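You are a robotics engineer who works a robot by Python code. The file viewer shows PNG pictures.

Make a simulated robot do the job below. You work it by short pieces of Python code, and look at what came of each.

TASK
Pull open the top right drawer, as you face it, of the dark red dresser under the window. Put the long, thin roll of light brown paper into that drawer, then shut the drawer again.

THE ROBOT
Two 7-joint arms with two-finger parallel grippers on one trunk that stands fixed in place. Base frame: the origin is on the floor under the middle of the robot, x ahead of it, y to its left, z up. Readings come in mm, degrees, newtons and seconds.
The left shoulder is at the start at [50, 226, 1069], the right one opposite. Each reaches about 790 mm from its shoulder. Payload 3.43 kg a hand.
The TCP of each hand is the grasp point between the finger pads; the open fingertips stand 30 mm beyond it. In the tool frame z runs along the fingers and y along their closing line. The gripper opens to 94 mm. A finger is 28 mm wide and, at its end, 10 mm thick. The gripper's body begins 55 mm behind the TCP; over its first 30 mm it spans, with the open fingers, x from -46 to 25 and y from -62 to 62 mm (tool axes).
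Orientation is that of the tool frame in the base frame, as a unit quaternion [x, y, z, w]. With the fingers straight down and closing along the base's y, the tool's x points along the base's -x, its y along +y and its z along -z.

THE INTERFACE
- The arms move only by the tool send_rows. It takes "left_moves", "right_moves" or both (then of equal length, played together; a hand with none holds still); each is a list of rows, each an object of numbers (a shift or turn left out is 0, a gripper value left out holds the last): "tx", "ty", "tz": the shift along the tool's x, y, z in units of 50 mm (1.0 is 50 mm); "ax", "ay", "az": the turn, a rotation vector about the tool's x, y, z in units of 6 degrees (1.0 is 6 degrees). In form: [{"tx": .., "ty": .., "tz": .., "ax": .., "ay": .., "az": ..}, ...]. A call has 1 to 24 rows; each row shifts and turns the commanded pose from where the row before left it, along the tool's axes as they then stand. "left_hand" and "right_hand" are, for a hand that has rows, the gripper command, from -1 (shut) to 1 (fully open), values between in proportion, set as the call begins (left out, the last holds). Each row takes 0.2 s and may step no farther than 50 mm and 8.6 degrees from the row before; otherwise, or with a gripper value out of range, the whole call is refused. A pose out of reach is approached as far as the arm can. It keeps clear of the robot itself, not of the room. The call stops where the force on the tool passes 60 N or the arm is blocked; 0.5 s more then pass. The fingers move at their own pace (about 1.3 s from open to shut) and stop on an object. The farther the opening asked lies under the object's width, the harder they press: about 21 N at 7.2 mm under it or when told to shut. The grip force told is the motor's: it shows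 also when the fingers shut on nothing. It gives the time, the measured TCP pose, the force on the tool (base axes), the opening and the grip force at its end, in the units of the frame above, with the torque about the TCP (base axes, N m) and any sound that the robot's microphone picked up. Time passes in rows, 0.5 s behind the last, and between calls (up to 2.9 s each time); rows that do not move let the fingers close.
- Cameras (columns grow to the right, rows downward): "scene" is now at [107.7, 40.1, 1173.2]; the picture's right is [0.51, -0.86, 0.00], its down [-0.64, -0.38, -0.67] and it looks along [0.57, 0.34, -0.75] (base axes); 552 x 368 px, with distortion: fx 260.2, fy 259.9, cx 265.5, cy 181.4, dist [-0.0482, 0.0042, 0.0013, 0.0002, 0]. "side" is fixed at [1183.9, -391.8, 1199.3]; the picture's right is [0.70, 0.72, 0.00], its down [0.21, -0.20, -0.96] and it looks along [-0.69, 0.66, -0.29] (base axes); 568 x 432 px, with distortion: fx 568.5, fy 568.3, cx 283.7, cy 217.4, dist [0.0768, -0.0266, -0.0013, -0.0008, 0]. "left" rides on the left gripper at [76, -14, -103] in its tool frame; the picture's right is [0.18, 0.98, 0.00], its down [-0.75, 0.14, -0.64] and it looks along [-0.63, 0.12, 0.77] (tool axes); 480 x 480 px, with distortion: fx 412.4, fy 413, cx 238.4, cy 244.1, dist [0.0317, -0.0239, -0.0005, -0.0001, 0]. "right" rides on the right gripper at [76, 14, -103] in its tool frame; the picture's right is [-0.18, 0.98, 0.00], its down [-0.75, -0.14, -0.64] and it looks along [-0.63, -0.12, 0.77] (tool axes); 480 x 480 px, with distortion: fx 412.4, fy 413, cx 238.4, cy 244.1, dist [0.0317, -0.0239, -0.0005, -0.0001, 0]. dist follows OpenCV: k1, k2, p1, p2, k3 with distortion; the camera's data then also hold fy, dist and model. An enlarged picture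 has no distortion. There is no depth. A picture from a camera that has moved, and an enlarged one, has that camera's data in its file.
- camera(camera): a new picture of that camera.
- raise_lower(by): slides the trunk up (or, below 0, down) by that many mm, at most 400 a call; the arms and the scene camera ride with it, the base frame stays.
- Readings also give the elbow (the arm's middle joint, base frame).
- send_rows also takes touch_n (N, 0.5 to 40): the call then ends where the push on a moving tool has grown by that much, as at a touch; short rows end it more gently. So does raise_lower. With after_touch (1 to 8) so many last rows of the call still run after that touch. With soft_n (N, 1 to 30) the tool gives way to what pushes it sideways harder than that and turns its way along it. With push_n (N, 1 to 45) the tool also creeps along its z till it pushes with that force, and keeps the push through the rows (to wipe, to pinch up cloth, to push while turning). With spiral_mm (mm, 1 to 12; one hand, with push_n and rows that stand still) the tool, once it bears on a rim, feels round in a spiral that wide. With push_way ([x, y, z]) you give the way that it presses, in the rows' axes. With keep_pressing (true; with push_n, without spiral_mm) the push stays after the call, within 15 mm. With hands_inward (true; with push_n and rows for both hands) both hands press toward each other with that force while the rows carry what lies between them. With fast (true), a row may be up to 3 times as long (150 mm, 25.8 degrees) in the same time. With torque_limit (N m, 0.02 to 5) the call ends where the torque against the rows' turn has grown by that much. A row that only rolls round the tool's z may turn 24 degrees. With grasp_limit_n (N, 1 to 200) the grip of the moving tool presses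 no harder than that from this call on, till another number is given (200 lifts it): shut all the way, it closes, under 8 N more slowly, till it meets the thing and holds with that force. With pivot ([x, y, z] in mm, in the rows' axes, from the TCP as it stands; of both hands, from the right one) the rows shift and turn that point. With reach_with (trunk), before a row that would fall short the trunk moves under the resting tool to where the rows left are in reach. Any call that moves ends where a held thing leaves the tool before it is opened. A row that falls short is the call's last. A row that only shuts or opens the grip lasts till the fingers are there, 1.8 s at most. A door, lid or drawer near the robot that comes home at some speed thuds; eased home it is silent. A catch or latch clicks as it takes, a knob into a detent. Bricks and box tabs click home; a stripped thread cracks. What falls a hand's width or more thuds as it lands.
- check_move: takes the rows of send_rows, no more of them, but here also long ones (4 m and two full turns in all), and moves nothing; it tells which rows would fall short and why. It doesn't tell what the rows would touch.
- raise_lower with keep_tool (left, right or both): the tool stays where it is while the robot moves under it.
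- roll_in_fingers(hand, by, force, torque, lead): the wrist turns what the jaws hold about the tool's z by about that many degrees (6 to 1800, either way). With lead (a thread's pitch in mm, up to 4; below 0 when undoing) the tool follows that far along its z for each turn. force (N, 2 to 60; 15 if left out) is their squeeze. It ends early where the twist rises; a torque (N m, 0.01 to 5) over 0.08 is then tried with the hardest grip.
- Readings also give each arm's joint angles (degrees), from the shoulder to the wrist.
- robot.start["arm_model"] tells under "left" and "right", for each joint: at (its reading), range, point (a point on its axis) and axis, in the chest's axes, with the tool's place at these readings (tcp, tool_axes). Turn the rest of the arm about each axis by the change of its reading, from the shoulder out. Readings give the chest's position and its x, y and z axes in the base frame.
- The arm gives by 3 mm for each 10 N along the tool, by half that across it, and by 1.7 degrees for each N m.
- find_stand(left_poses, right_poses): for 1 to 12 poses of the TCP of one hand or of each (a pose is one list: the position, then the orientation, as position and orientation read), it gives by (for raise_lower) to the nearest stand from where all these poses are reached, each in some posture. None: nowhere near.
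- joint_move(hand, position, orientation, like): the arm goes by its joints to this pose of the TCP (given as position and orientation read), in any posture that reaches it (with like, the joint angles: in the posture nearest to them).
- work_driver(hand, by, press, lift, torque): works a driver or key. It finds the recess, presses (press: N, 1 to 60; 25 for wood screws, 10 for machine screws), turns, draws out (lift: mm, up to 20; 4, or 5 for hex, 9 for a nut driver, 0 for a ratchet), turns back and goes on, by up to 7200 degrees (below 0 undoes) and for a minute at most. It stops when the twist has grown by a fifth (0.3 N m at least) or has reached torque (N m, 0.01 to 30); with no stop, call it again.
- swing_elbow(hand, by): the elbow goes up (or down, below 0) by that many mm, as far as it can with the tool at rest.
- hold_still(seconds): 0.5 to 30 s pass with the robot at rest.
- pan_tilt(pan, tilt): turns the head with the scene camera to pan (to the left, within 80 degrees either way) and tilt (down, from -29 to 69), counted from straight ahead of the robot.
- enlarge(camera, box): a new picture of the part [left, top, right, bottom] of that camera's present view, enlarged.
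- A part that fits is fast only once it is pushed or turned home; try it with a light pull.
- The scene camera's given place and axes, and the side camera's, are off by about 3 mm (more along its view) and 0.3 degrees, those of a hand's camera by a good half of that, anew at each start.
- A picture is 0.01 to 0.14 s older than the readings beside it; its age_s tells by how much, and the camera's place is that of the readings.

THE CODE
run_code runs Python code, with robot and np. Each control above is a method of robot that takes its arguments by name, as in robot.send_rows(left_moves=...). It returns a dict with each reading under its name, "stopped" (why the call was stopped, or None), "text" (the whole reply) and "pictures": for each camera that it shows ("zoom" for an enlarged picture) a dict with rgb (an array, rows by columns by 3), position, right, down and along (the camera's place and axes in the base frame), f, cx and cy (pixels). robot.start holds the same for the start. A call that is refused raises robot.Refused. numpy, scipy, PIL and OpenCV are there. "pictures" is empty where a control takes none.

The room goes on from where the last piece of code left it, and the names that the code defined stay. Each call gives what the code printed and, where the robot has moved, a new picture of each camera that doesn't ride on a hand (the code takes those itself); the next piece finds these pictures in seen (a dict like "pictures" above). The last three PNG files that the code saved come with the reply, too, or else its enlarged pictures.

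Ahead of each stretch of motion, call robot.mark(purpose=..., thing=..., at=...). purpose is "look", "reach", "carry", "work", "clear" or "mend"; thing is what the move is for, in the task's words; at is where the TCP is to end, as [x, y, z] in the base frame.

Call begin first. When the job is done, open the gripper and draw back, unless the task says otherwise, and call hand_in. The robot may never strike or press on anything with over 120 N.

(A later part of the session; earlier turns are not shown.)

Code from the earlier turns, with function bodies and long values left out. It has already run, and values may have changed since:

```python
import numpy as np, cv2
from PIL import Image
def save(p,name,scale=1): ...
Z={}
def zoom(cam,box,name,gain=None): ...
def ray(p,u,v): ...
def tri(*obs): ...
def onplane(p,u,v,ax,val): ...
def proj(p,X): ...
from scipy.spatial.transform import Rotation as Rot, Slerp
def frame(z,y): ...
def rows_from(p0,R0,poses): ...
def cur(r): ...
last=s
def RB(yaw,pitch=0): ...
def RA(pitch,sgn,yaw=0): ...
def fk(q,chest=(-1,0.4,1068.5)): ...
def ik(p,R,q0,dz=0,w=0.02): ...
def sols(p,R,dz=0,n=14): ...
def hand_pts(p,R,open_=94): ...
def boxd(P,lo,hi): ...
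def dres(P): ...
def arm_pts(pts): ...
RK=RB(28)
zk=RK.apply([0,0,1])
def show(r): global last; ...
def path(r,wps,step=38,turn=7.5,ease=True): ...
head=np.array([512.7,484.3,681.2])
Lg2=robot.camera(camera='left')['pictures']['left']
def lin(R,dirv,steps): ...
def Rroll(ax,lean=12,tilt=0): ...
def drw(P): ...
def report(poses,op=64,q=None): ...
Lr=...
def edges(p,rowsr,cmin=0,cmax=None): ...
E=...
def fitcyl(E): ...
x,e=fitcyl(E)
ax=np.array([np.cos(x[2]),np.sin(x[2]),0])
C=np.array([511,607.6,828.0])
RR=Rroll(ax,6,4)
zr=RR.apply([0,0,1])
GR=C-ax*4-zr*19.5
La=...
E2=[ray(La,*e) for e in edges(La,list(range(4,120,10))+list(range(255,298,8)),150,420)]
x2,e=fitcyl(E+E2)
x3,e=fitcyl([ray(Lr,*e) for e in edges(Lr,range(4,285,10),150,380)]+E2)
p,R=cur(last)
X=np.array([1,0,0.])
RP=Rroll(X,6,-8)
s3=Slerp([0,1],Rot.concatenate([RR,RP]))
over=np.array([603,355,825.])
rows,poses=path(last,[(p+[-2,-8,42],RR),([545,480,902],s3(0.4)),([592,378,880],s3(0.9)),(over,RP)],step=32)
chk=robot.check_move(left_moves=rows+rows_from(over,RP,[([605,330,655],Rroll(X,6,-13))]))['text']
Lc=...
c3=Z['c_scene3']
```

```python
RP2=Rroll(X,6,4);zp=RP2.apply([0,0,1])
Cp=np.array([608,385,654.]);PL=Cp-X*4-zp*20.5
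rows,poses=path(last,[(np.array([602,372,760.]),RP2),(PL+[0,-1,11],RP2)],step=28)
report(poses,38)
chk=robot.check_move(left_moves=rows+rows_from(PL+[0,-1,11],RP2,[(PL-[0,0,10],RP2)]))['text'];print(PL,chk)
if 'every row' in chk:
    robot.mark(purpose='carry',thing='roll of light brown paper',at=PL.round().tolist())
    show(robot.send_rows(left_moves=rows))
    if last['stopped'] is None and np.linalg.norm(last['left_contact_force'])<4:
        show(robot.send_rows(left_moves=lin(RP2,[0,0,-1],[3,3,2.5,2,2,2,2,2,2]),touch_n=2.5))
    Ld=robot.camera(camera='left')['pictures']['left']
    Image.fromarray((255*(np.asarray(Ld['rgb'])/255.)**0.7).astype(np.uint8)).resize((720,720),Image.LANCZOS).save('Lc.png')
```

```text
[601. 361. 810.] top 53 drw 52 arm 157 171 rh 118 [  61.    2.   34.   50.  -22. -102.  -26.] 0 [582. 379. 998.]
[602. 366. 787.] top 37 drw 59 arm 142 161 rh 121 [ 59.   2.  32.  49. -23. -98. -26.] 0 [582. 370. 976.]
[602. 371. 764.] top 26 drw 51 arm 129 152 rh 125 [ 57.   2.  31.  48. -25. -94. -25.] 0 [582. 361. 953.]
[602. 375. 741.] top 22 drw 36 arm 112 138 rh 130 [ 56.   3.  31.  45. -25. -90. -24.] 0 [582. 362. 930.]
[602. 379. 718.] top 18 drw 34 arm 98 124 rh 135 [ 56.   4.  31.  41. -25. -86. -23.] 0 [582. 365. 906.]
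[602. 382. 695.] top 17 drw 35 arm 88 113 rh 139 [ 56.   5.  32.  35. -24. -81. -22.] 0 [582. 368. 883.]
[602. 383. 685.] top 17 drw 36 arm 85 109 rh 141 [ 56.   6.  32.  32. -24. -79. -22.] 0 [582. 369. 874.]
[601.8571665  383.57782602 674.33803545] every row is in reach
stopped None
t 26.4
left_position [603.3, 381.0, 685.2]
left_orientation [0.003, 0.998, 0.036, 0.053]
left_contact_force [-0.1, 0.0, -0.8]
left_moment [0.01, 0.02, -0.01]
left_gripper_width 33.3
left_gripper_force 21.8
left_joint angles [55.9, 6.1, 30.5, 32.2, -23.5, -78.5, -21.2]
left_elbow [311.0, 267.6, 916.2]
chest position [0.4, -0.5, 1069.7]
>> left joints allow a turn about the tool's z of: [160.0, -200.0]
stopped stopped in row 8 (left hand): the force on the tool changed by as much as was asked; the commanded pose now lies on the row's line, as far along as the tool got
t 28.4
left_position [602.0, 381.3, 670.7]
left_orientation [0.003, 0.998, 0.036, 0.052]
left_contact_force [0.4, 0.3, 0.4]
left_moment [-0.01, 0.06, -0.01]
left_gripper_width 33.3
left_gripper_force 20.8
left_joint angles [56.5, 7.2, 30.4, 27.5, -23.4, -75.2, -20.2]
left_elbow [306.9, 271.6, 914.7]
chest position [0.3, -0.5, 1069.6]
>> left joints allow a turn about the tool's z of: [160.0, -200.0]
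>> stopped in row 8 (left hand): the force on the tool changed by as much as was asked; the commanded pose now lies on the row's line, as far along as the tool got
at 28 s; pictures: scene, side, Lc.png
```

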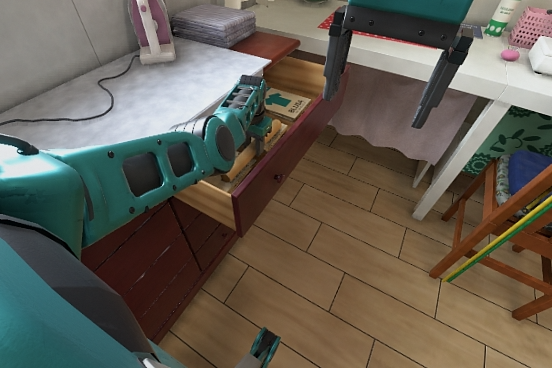

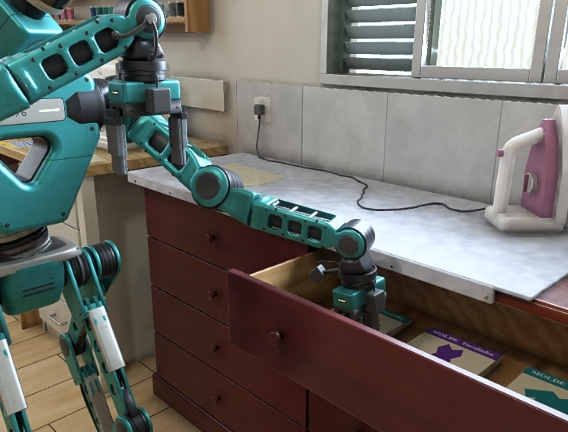

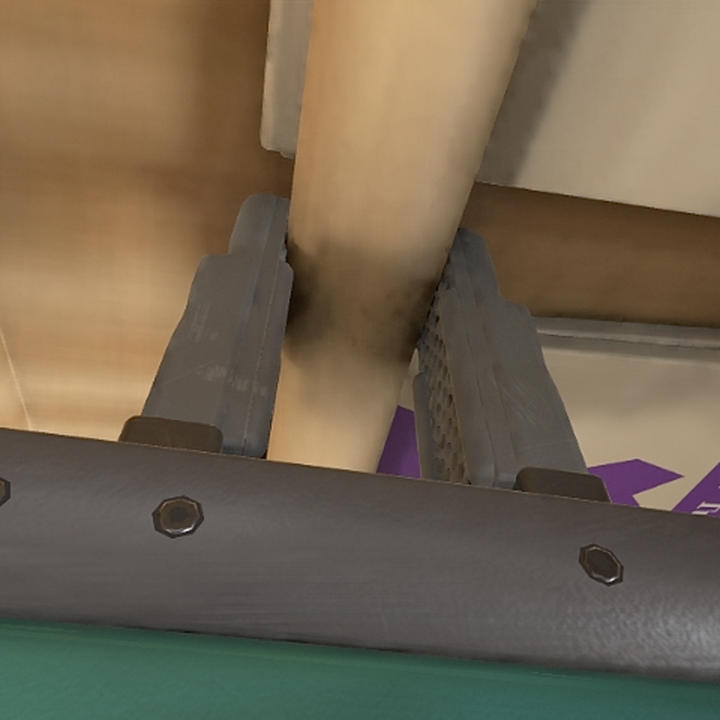

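```python
p,R=cur(last)
s4=Slerp([0,1],Rot.concatenate([RK,RP2]))
K2=np.array([505.3,219.0,682.5]);preK=K2+[-10,-40,0]
up=[(p-zp*8,RP2),(p-zp*26,RP2)]
rows,poses=path(up[-1],[([596,370,765],RP2),([590,338,850],s4(0.72)),([575,255,858],s4(0.36)),([535,178,795],s4(0.13)),(preK,RK)],step=40)
allrows=rows_from(p,R,up)+rows
report(poses,56)
chk=robot.check_move(left_moves=allrows+rows_from(preK,RK,[(K2,RK),(K2+[0,250,0],RK)]))['text'];print(len(allrows),chk)
ok='every row' in chk and min(drw(hand_pts(a,B,56)) for a,B in poses)>17
if ok:
    robot.mark(purpose='clear',thing='roll of light brown paper',at=p.round().tolist())
    show(robot.send_rows(left_moves=[{}],left_hand=0.19))
    Le=robot.camera(camera='left')['pictures']['left']
    Image.fromarray((255*(np.asarray(Le['rgb'])/255.)**0.7).astype(np.uint8)).resize((720,720),Image.LANCZOS).save('Lc.png')
```

```text
[598. 377. 719.] top 20 drw 32 arm 100 124 rh 137 [ 54.   4.  30.  43. -24. -87. -23.] 0 [578. 364. 908.]
[596. 372. 757.] top 25 drw 44 arm 125 143 rh 130 [ 55.   2.  30.  51. -24. -94. -24.] 0 [577. 358. 945.]
[595. 364. 790.] top 50 drw 51 arm 160 142 rh 123 [ 54.  -1.  26.  59. -28. -98. -25.] 0 [571. 334. 976.]
[593. 356. 821.] top 54 drw 50 arm 196 141 rh 119 [  52.   -3.   21.   65.  -32. -100.  -26.] 0 [ 564.  304. 1001.]
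[591. 346. 843.] top 65 drw 54 arm 225 141 rh 113 [  51.   -4.   16.   70.  -36. -101.  -27.] 0 [ 557.  274. 1016.]
[589. 334. 851.] top 80 drw 52 arm 244 138 rh 97 [  48.   -5.   11.   73.  -40. -100.  -26.] 0 [ 549.  243. 1013.]
[587. 319. 854.] top 97 drw 46 arm 263 137 rh 77 [ 45.  -7.   6.  76. -44. -99. -25.] 0 [ 540.  210. 1003.]
[584. 301. 856.] top 117 drw 40 arm 276 136 rh 64 [ 42.  -8.   0.  78. -48. -97. -23.] 0 [531. 176. 990.]
[581. 280. 857.] top 139 drw 36 arm 280 138 rh 58 [ 40.  -8.  -5.  78. -53. -96. -21.] 0 [522. 142. 974.]
[576. 258. 858.] top 164 drw 37 arm 283 141 rh 67 [ 37.  -9. -11.  78. -58. -96. -19.] 0 [511. 109. 956.]
[567. 229. 850.] top 192 drw 32 arm 287 149 rh 88 [ 34. -10. -17.  77. -64. -96. -15.] 0 [496.  72. 928.]
[554. 200. 829.] top 218 drw 37 arm 291 159 rh 116 [ 31. -11. -23.  74. -69. -96. -10.] 0 [478.  37. 890.]
[539. 179. 802.] top 239 drw 51 arm 290 164 rh 160 [ 28. -11. -28.  70. -74. -96.  -5.] 0 [458.  12. 844.]
[524. 178. 769.] top 242 drw 41 arm 284 164 rh 197 [ 25. -10. -31.  66. -77. -96.   1.] 0 [440.  10. 795.]
[511. 178. 733.] top 244 drw 25 arm 282 166 rh 203 [ 23.  -9. -33.  59. -80. -96.   8.] 0 [424.  10. 748.]
[499. 179. 697.] top 249 drw 25 arm 284 170 rh 203 [ 23. -10. -35.  50. -81. -96.  16.] 0 [411.  11. 701.]
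[495. 179. 682.] top 252 drw 33 arm 287 171 rh 201 [ 23. -10. -35.  45. -82. -96.  20.] 0 [406.  11. 682.]
19 every row is in reach
stopped None
t 29.2
left_position [602.0, 381.3, 670.7]
left_orientation [0.003, 0.998, 0.036, 0.052]
left_contact_force [1.3, -0.2, -1.1]
left_moment [0.0, -0.02, 0.03]
left_gripper_width 55.5
left_gripper_force 0.0
left_joint angles [56.5, 7.2, 30.4, 27.5, -23.4, -75.2, -20.2]
left_elbow [306.9, 271.6, 914.7]
chest position [0.3, -0.5, 1069.7]
>> left joints allow a turn about the tool's z of: [160.0, -200.0]
at 29 s; pictures: scene, side, Lc.png
```

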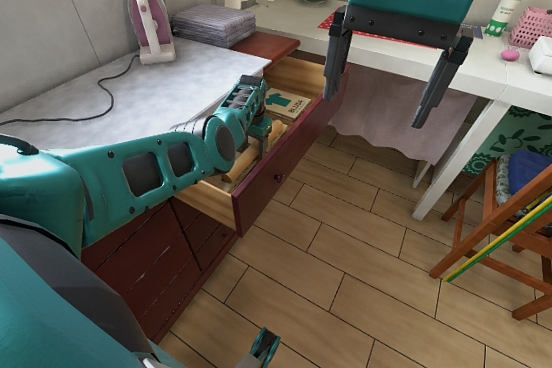

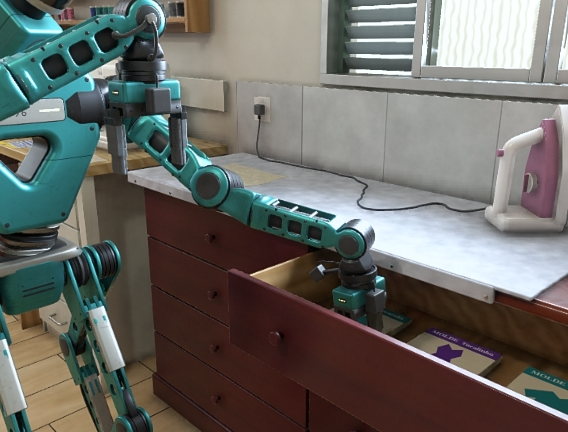

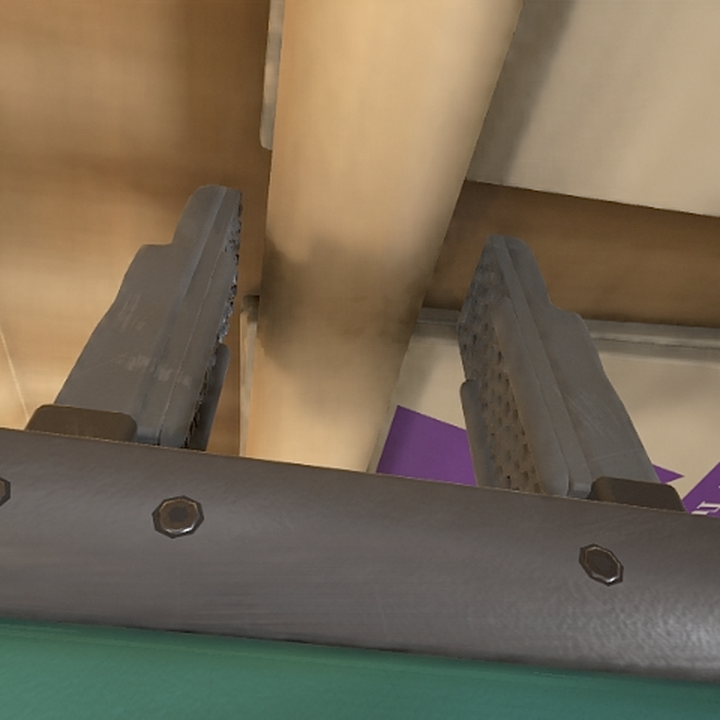

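```python
robot.mark(purpose='reach',thing='knob of the top right drawer',at=K2.round().tolist())
show(robot.send_rows(left_moves=allrows))
Lk=robot.camera(camera='left')['pictures']['left']
zoom('left',[170,70,300,200],'k_left3',0.6)
print(proj(Z['k_left3'],head+[0,-246,1]))
zoom('scene',[145,75,325,225],'c_scene4',0.6)
```

```text
stopped None
t 33.9
left_position [498.1, 177.7, 683.6]
left_orientation [0.169, 0.687, 0.686, 0.171]
left_contact_force [0.2, 0.1, -0.3]
left_moment [0.01, -0.04, 0.03]
left_gripper_width 55.5
left_gripper_force 0.1
left_joint angles [24.4, -9.8, -37.3, 44.5, -79.7, -96.7, 20.6]
left_elbow [185.6, 160.9, 803.9]
chest position [0.3, -0.5, 1069.0]
>> left joints allow a turn about the tool's z of: [190.0, -10.0]
k_left3 {'position': array([381.8, 122.8, 669.3]), 'right': array([-0.1659,  0.0873,  0.9822]), 'down': array([ 0.365 , -0.9199,  0.1434]), 'along': array([0.9162, 0.3823, 0.1207]), 'f': 1525.0, 'cx': 252.5, 'cy': 640.9, 'age_s': 0.027} (480, 480, 3)
[262.  119.6]
c_scene4 {'position': array([ 107.7,   40.1, 1173.1]), 'right': array([ 0.5102, -0.86  ,  0.    ]), 'down': array([-0.6408, -0.3802, -0.667 ]), 'along': array([ 0.5736,  0.3403, -0.7451]), 'f': 633.5, 'cx': 352.3, 'cy': 264.8, 'age_s': 0.047} (372, 552, 3)
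at 34 s; pictures: scene, side, k_left3.png, c_scene4.png
```

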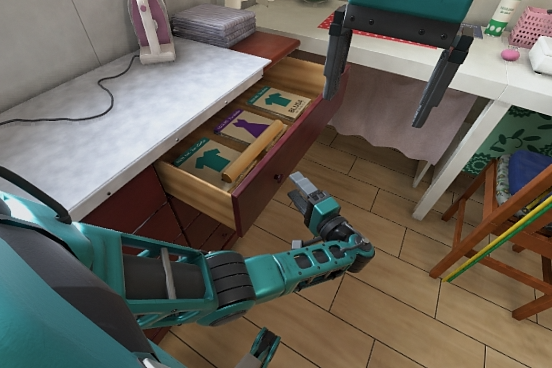

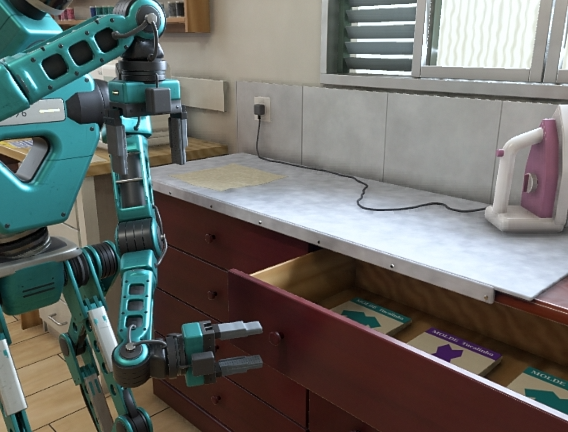

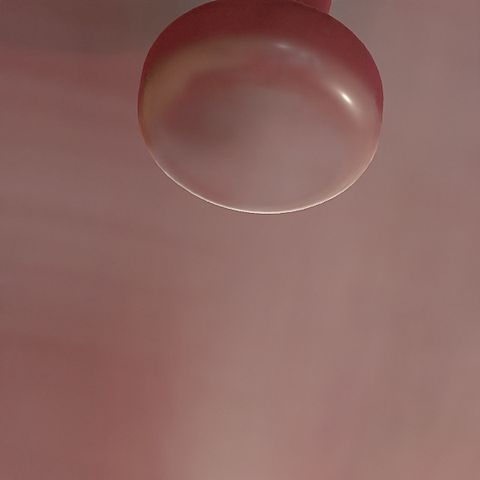

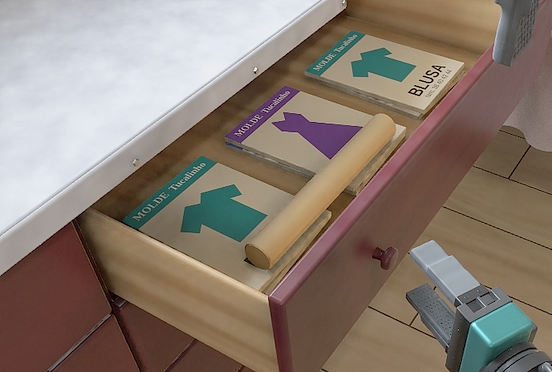

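```python
K2=np.array([505.3,219.5,682.2])
rows,poses=path(last,[(K2,RK)],step=16)
w=np.minimum(np.arange(24)+0.7,24-np.arange(24)-0.3);w/=w.sum()
chk=robot.check_move(left_moves=rows+lin(RK,[0,1,0],[42]*6))['text'];print(chk)
if 'every row' in chk:
    show(robot.send_rows(left_moves=rows))
    p,R=cur(last)
    if np.linalg.norm(p-K2)<4.5 and np.linalg.norm(last['left_contact_force'])<5:
        show(robot.send_rows(left_moves=[{}],left_hand=-1))
        Lh=robot.camera(camera='left')['pictures']['left']
        if 23<last['left_gripper_width']<28:
            robot.mark(purpose='work',thing='top right drawer',at=[505,466,682])
            show(robot.send_rows(left_moves=lin(RK,[0,1,0],w*251)))
            Li=robot.camera(camera='left')['pictures']['left']
            Image.fromarray((255*(np.hstack([Lg2['rgb'],Lh['rgb'],Li['rgb']])/255.)**0.7).astype(np.uint8)).save('Lg.png')
            zoom('side',[440,250,568,380],'e_side2',0.6)
            zoom('scene',[225,15,325,115],'e_scene2',0.6)
```

```text
every row is in reach
stopped None
t 35.0
left_position [504.8, 220.1, 682.4]
left_orientation [0.169, 0.687, 0.686, 0.171]
left_contact_force [0.0, -0.9, 0.3]
left_moment [-0.01, 0.0, 0.01]
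left_gripper_width 55.5
left_gripper_force 0.1
left_joint angles [22.8, -4.4, -35.9, 49.5, -78.3, -93.5, 19.4]
left_elbow [183.1, 188.3, 796.0]
chest position [0.3, -0.5, 1069.0]
>> left joints allow a turn about the tool's z of: [190.0, -150.0]
stopped None
t 36.0
left_position [504.4, 219.3, 681.4]
left_orientation [0.171, 0.686, 0.687, 0.169]
left_contact_force [0.5, 0.2, 1.9]
left_moment [0.01, -0.02, 0.0]
left_gripper_width 25.6
left_gripper_force 21.2
left_joint angles [22.9, -4.5, -36.0, 49.2, -78.5, -93.6, 19.1]
left_elbow [181.7, 190.8, 797.9]
chest position [0.2, -0.6, 1069.1]
>> left joints allow a turn about the tool's z of: [190.0, -150.0]
stopped None
t 41.0
left_position [503.7, 463.7, 681.3]
left_orientation [0.173, 0.684, 0.687, 0.174]
left_contact_force [-3.3, -13.8, 3.2]
left_moment [0.08, -0.02, 0.02]
left_gripper_width 25.6
left_gripper_force 21.0
left_joint angles [16.2, 22.3, -25.3, 60.7, -68.1, -72.6, 21.6]
left_elbow [147.1, 332.5, 801.5]
chest position [-0.3, -0.9, 1068.9]
>> left joints allow a turn about the tool's z of: [200.0, -150.0]
e_side2 {'position': array([1183.9, -391.8, 1199.3]), 'right': array([0.6954, 0.7186, 0.    ]), 'down': array([ 0.2107, -0.2039, -0.9561]), 'along': array([-0.687 ,  0.6649, -0.2932]), 'f': 1914.3, 'cx': -380.5, 'cy': -108.8, 'age_s': 0.049} (434, 568, 3)
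e_scene2 {'position': array([ 107.3,   39.2, 1173.2]), 'right': array([ 0.5102, -0.86  , -0.0007]), 'down': array([-0.6405, -0.3795, -0.6676]), 'along': array([ 0.5739,  0.3411, -0.7445]), 'f': 930.9, 'cx': 241.1, 'cy': 611.0, 'age_s': 0.045} (372, 552, 3)
at 41 s; pictures: scene, side, Lg.png, e_side2.png, e_scene2.png
```

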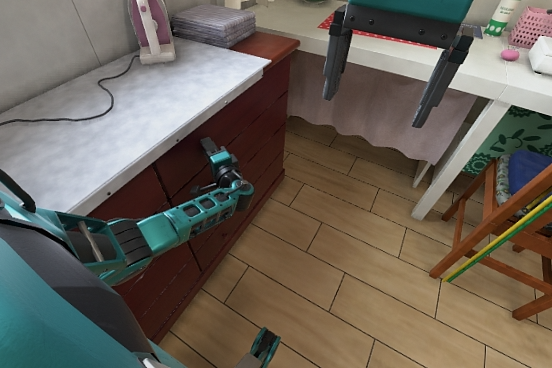

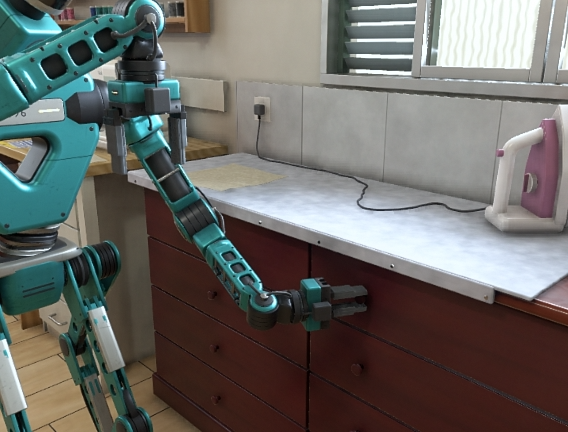

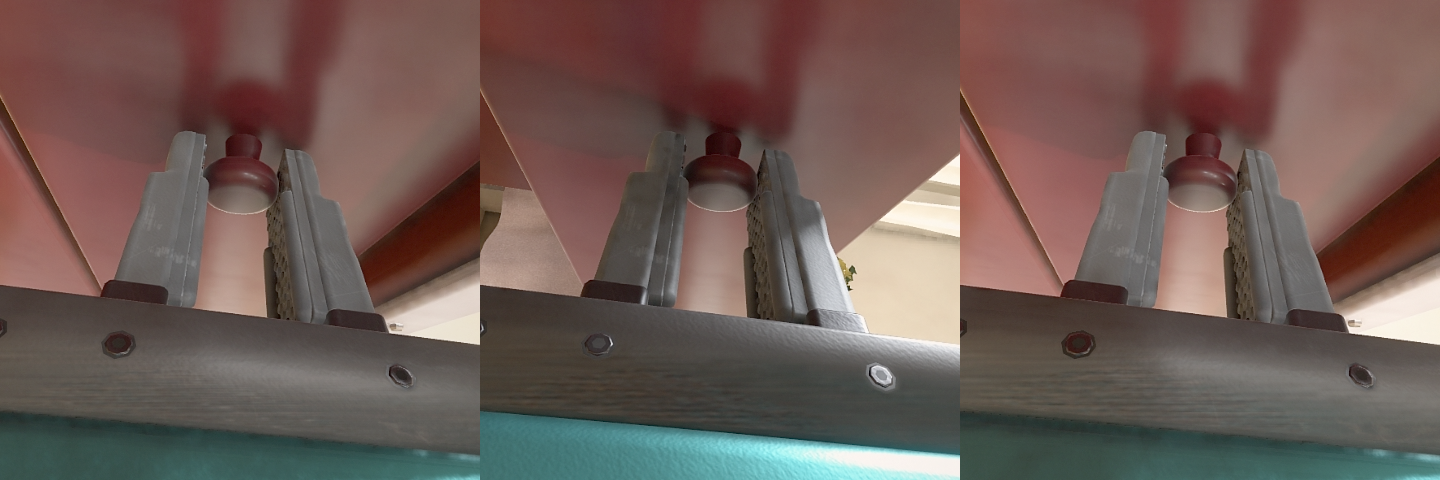

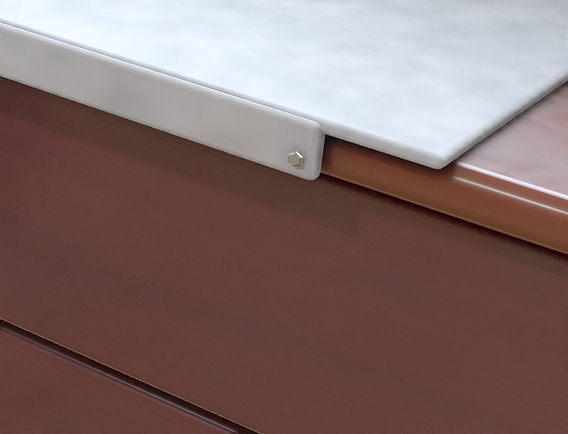

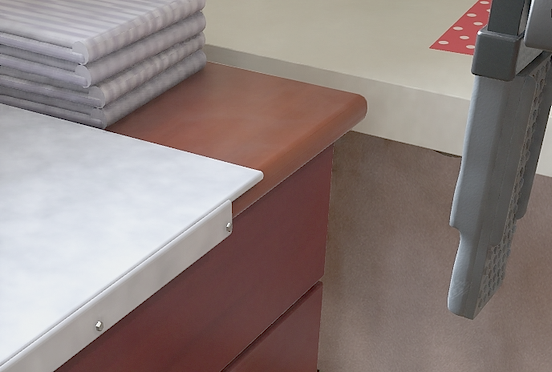

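```python
def gapline(p):
    a=np.asarray(p['rgb']).astype(float).sum(2);out=[]
    for u in range(10,200,10):
        v0=int(319+u*113/255);col=a[v0-10:v0+6,u];g=np.diff(col);i=np.argmin(g)
        k=np.arange(max(i-1,0),min(i+2,len(g)));wv=np.maximum(-g[k],0);out.append(v0-10+(k*wv).sum()/wv.sum())
    return np.array(out)
dv=gapline(Z['e_side2'])-gapline(Z['e_side']);print(dv.round(1),np.median(dv))
a,b=proj(Z['e_side'],[680,498,607]),proj(Z['e_side'],[680,488,607]);k=((b-a)[1]-(b-a)[0]*113/255)/10
print('px per mm',k,'open by',np.median(dv)/k)
```

```text
[ 0.  0. -0.  0.  0.  0.  0.  0.  0. -0.  0.  0. -0.  0. -0. -0. -0.  0.  0.] 0.0
px per mm 1.0565490196078469 open by 0.0
at 41 s; pictures: none, as the robot has not moved
```

```python
p,R=cur(last);end=p-zk*120
robot.mark(purpose='clear',thing='knob of the top right drawer',at=end.round().tolist())
rows=[{},{},{}]+lin(RK,-zk,[8,20,30,30,22,10])
chk=robot.check_move(left_moves=rows)['text'];print(chk)
if 'every row' in chk:
    show(robot.send_rows(left_moves=rows,left_hand=1))
    zoom('side',[440,250,568,380],'e_side3',0.6)
    print('open by',np.median(gapline(Z['e_side3'])-gapline(Z['e_side']))/k)
    zoom('side',[325,270,395,330],'k_side3',0.6)
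```

```text
every row is in reach
stopped None
t 44.7
left_position [448.1, 365.0, 682.3]
left_orientation [0.171, 0.686, 0.686, 0.171]
left_contact_force [0.4, 0.1, 0.0]
left_moment [-0.02, -0.01, 0.03]
left_gripper_width 94.0
left_gripper_force 0.0
left_joint angles [6.6, 16.2, -28.7, 75.8, -73.3, -85.4, 15.4]
left_elbow [101.5, 301.3, 775.7]
chest position [-0.1, 0.7, 1069.2]
>> left joints allow a turn about the tool's z of: [240.0, -150.0]
e_side3 {'position': array([1183.9, -391.8, 1199.3]), 'right': array([0.6954, 0.7186, 0.    ]), 'down': array([ 0.2107, -0.2039, -0.9561]), 'along': array([-0.687 ,  0.6649, -0.2932]), 'f': 1914.3, 'cx': -380.5, 'cy': -108.8, 'age_s': 0.043} (434, 568, 3)
open by 0.0
k_side3 {'position': array([1183.9, -391.8, 1199.3]), 'right': array([0.6954, 0.7186, 0.    ]), 'down': array([ 0.2107, -0.2039, -0.9561]), 'along': array([-0.687 ,  0.6649, -0.2932]), 'f': 4124.9, 'cx': -268.3, 'cy': -381.3, 'age_s': 0.043} (434, 568, 3)
at 45 s; pictures: scene, side, e_side3.png, k_side3.png
```

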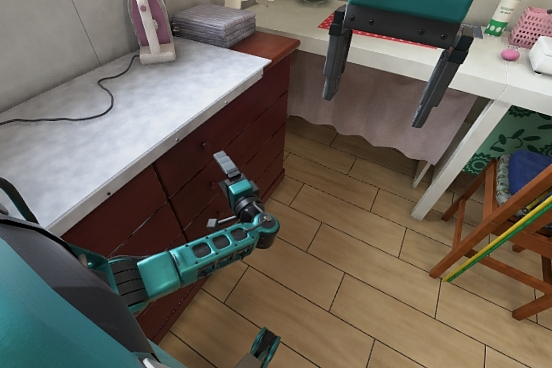

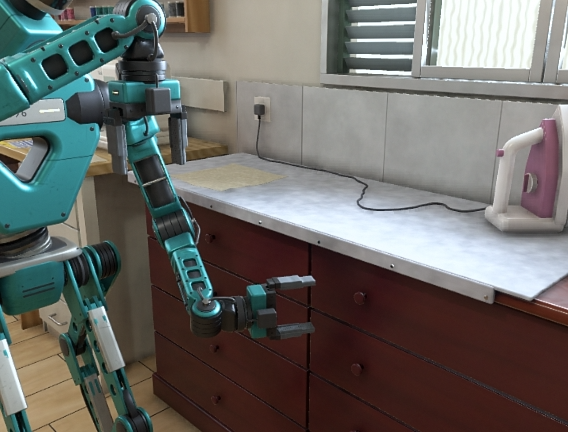

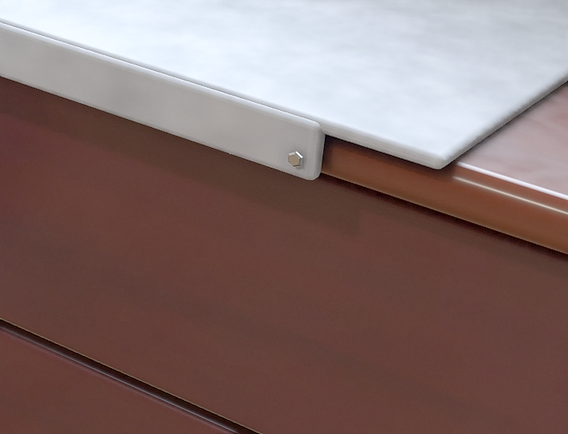

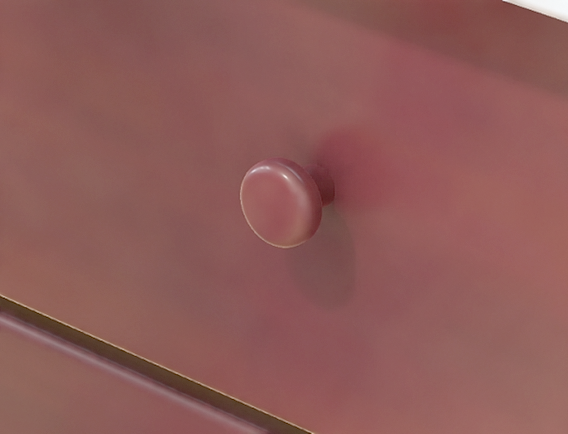

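Request:
hand_in()

```text
Handed in.
```

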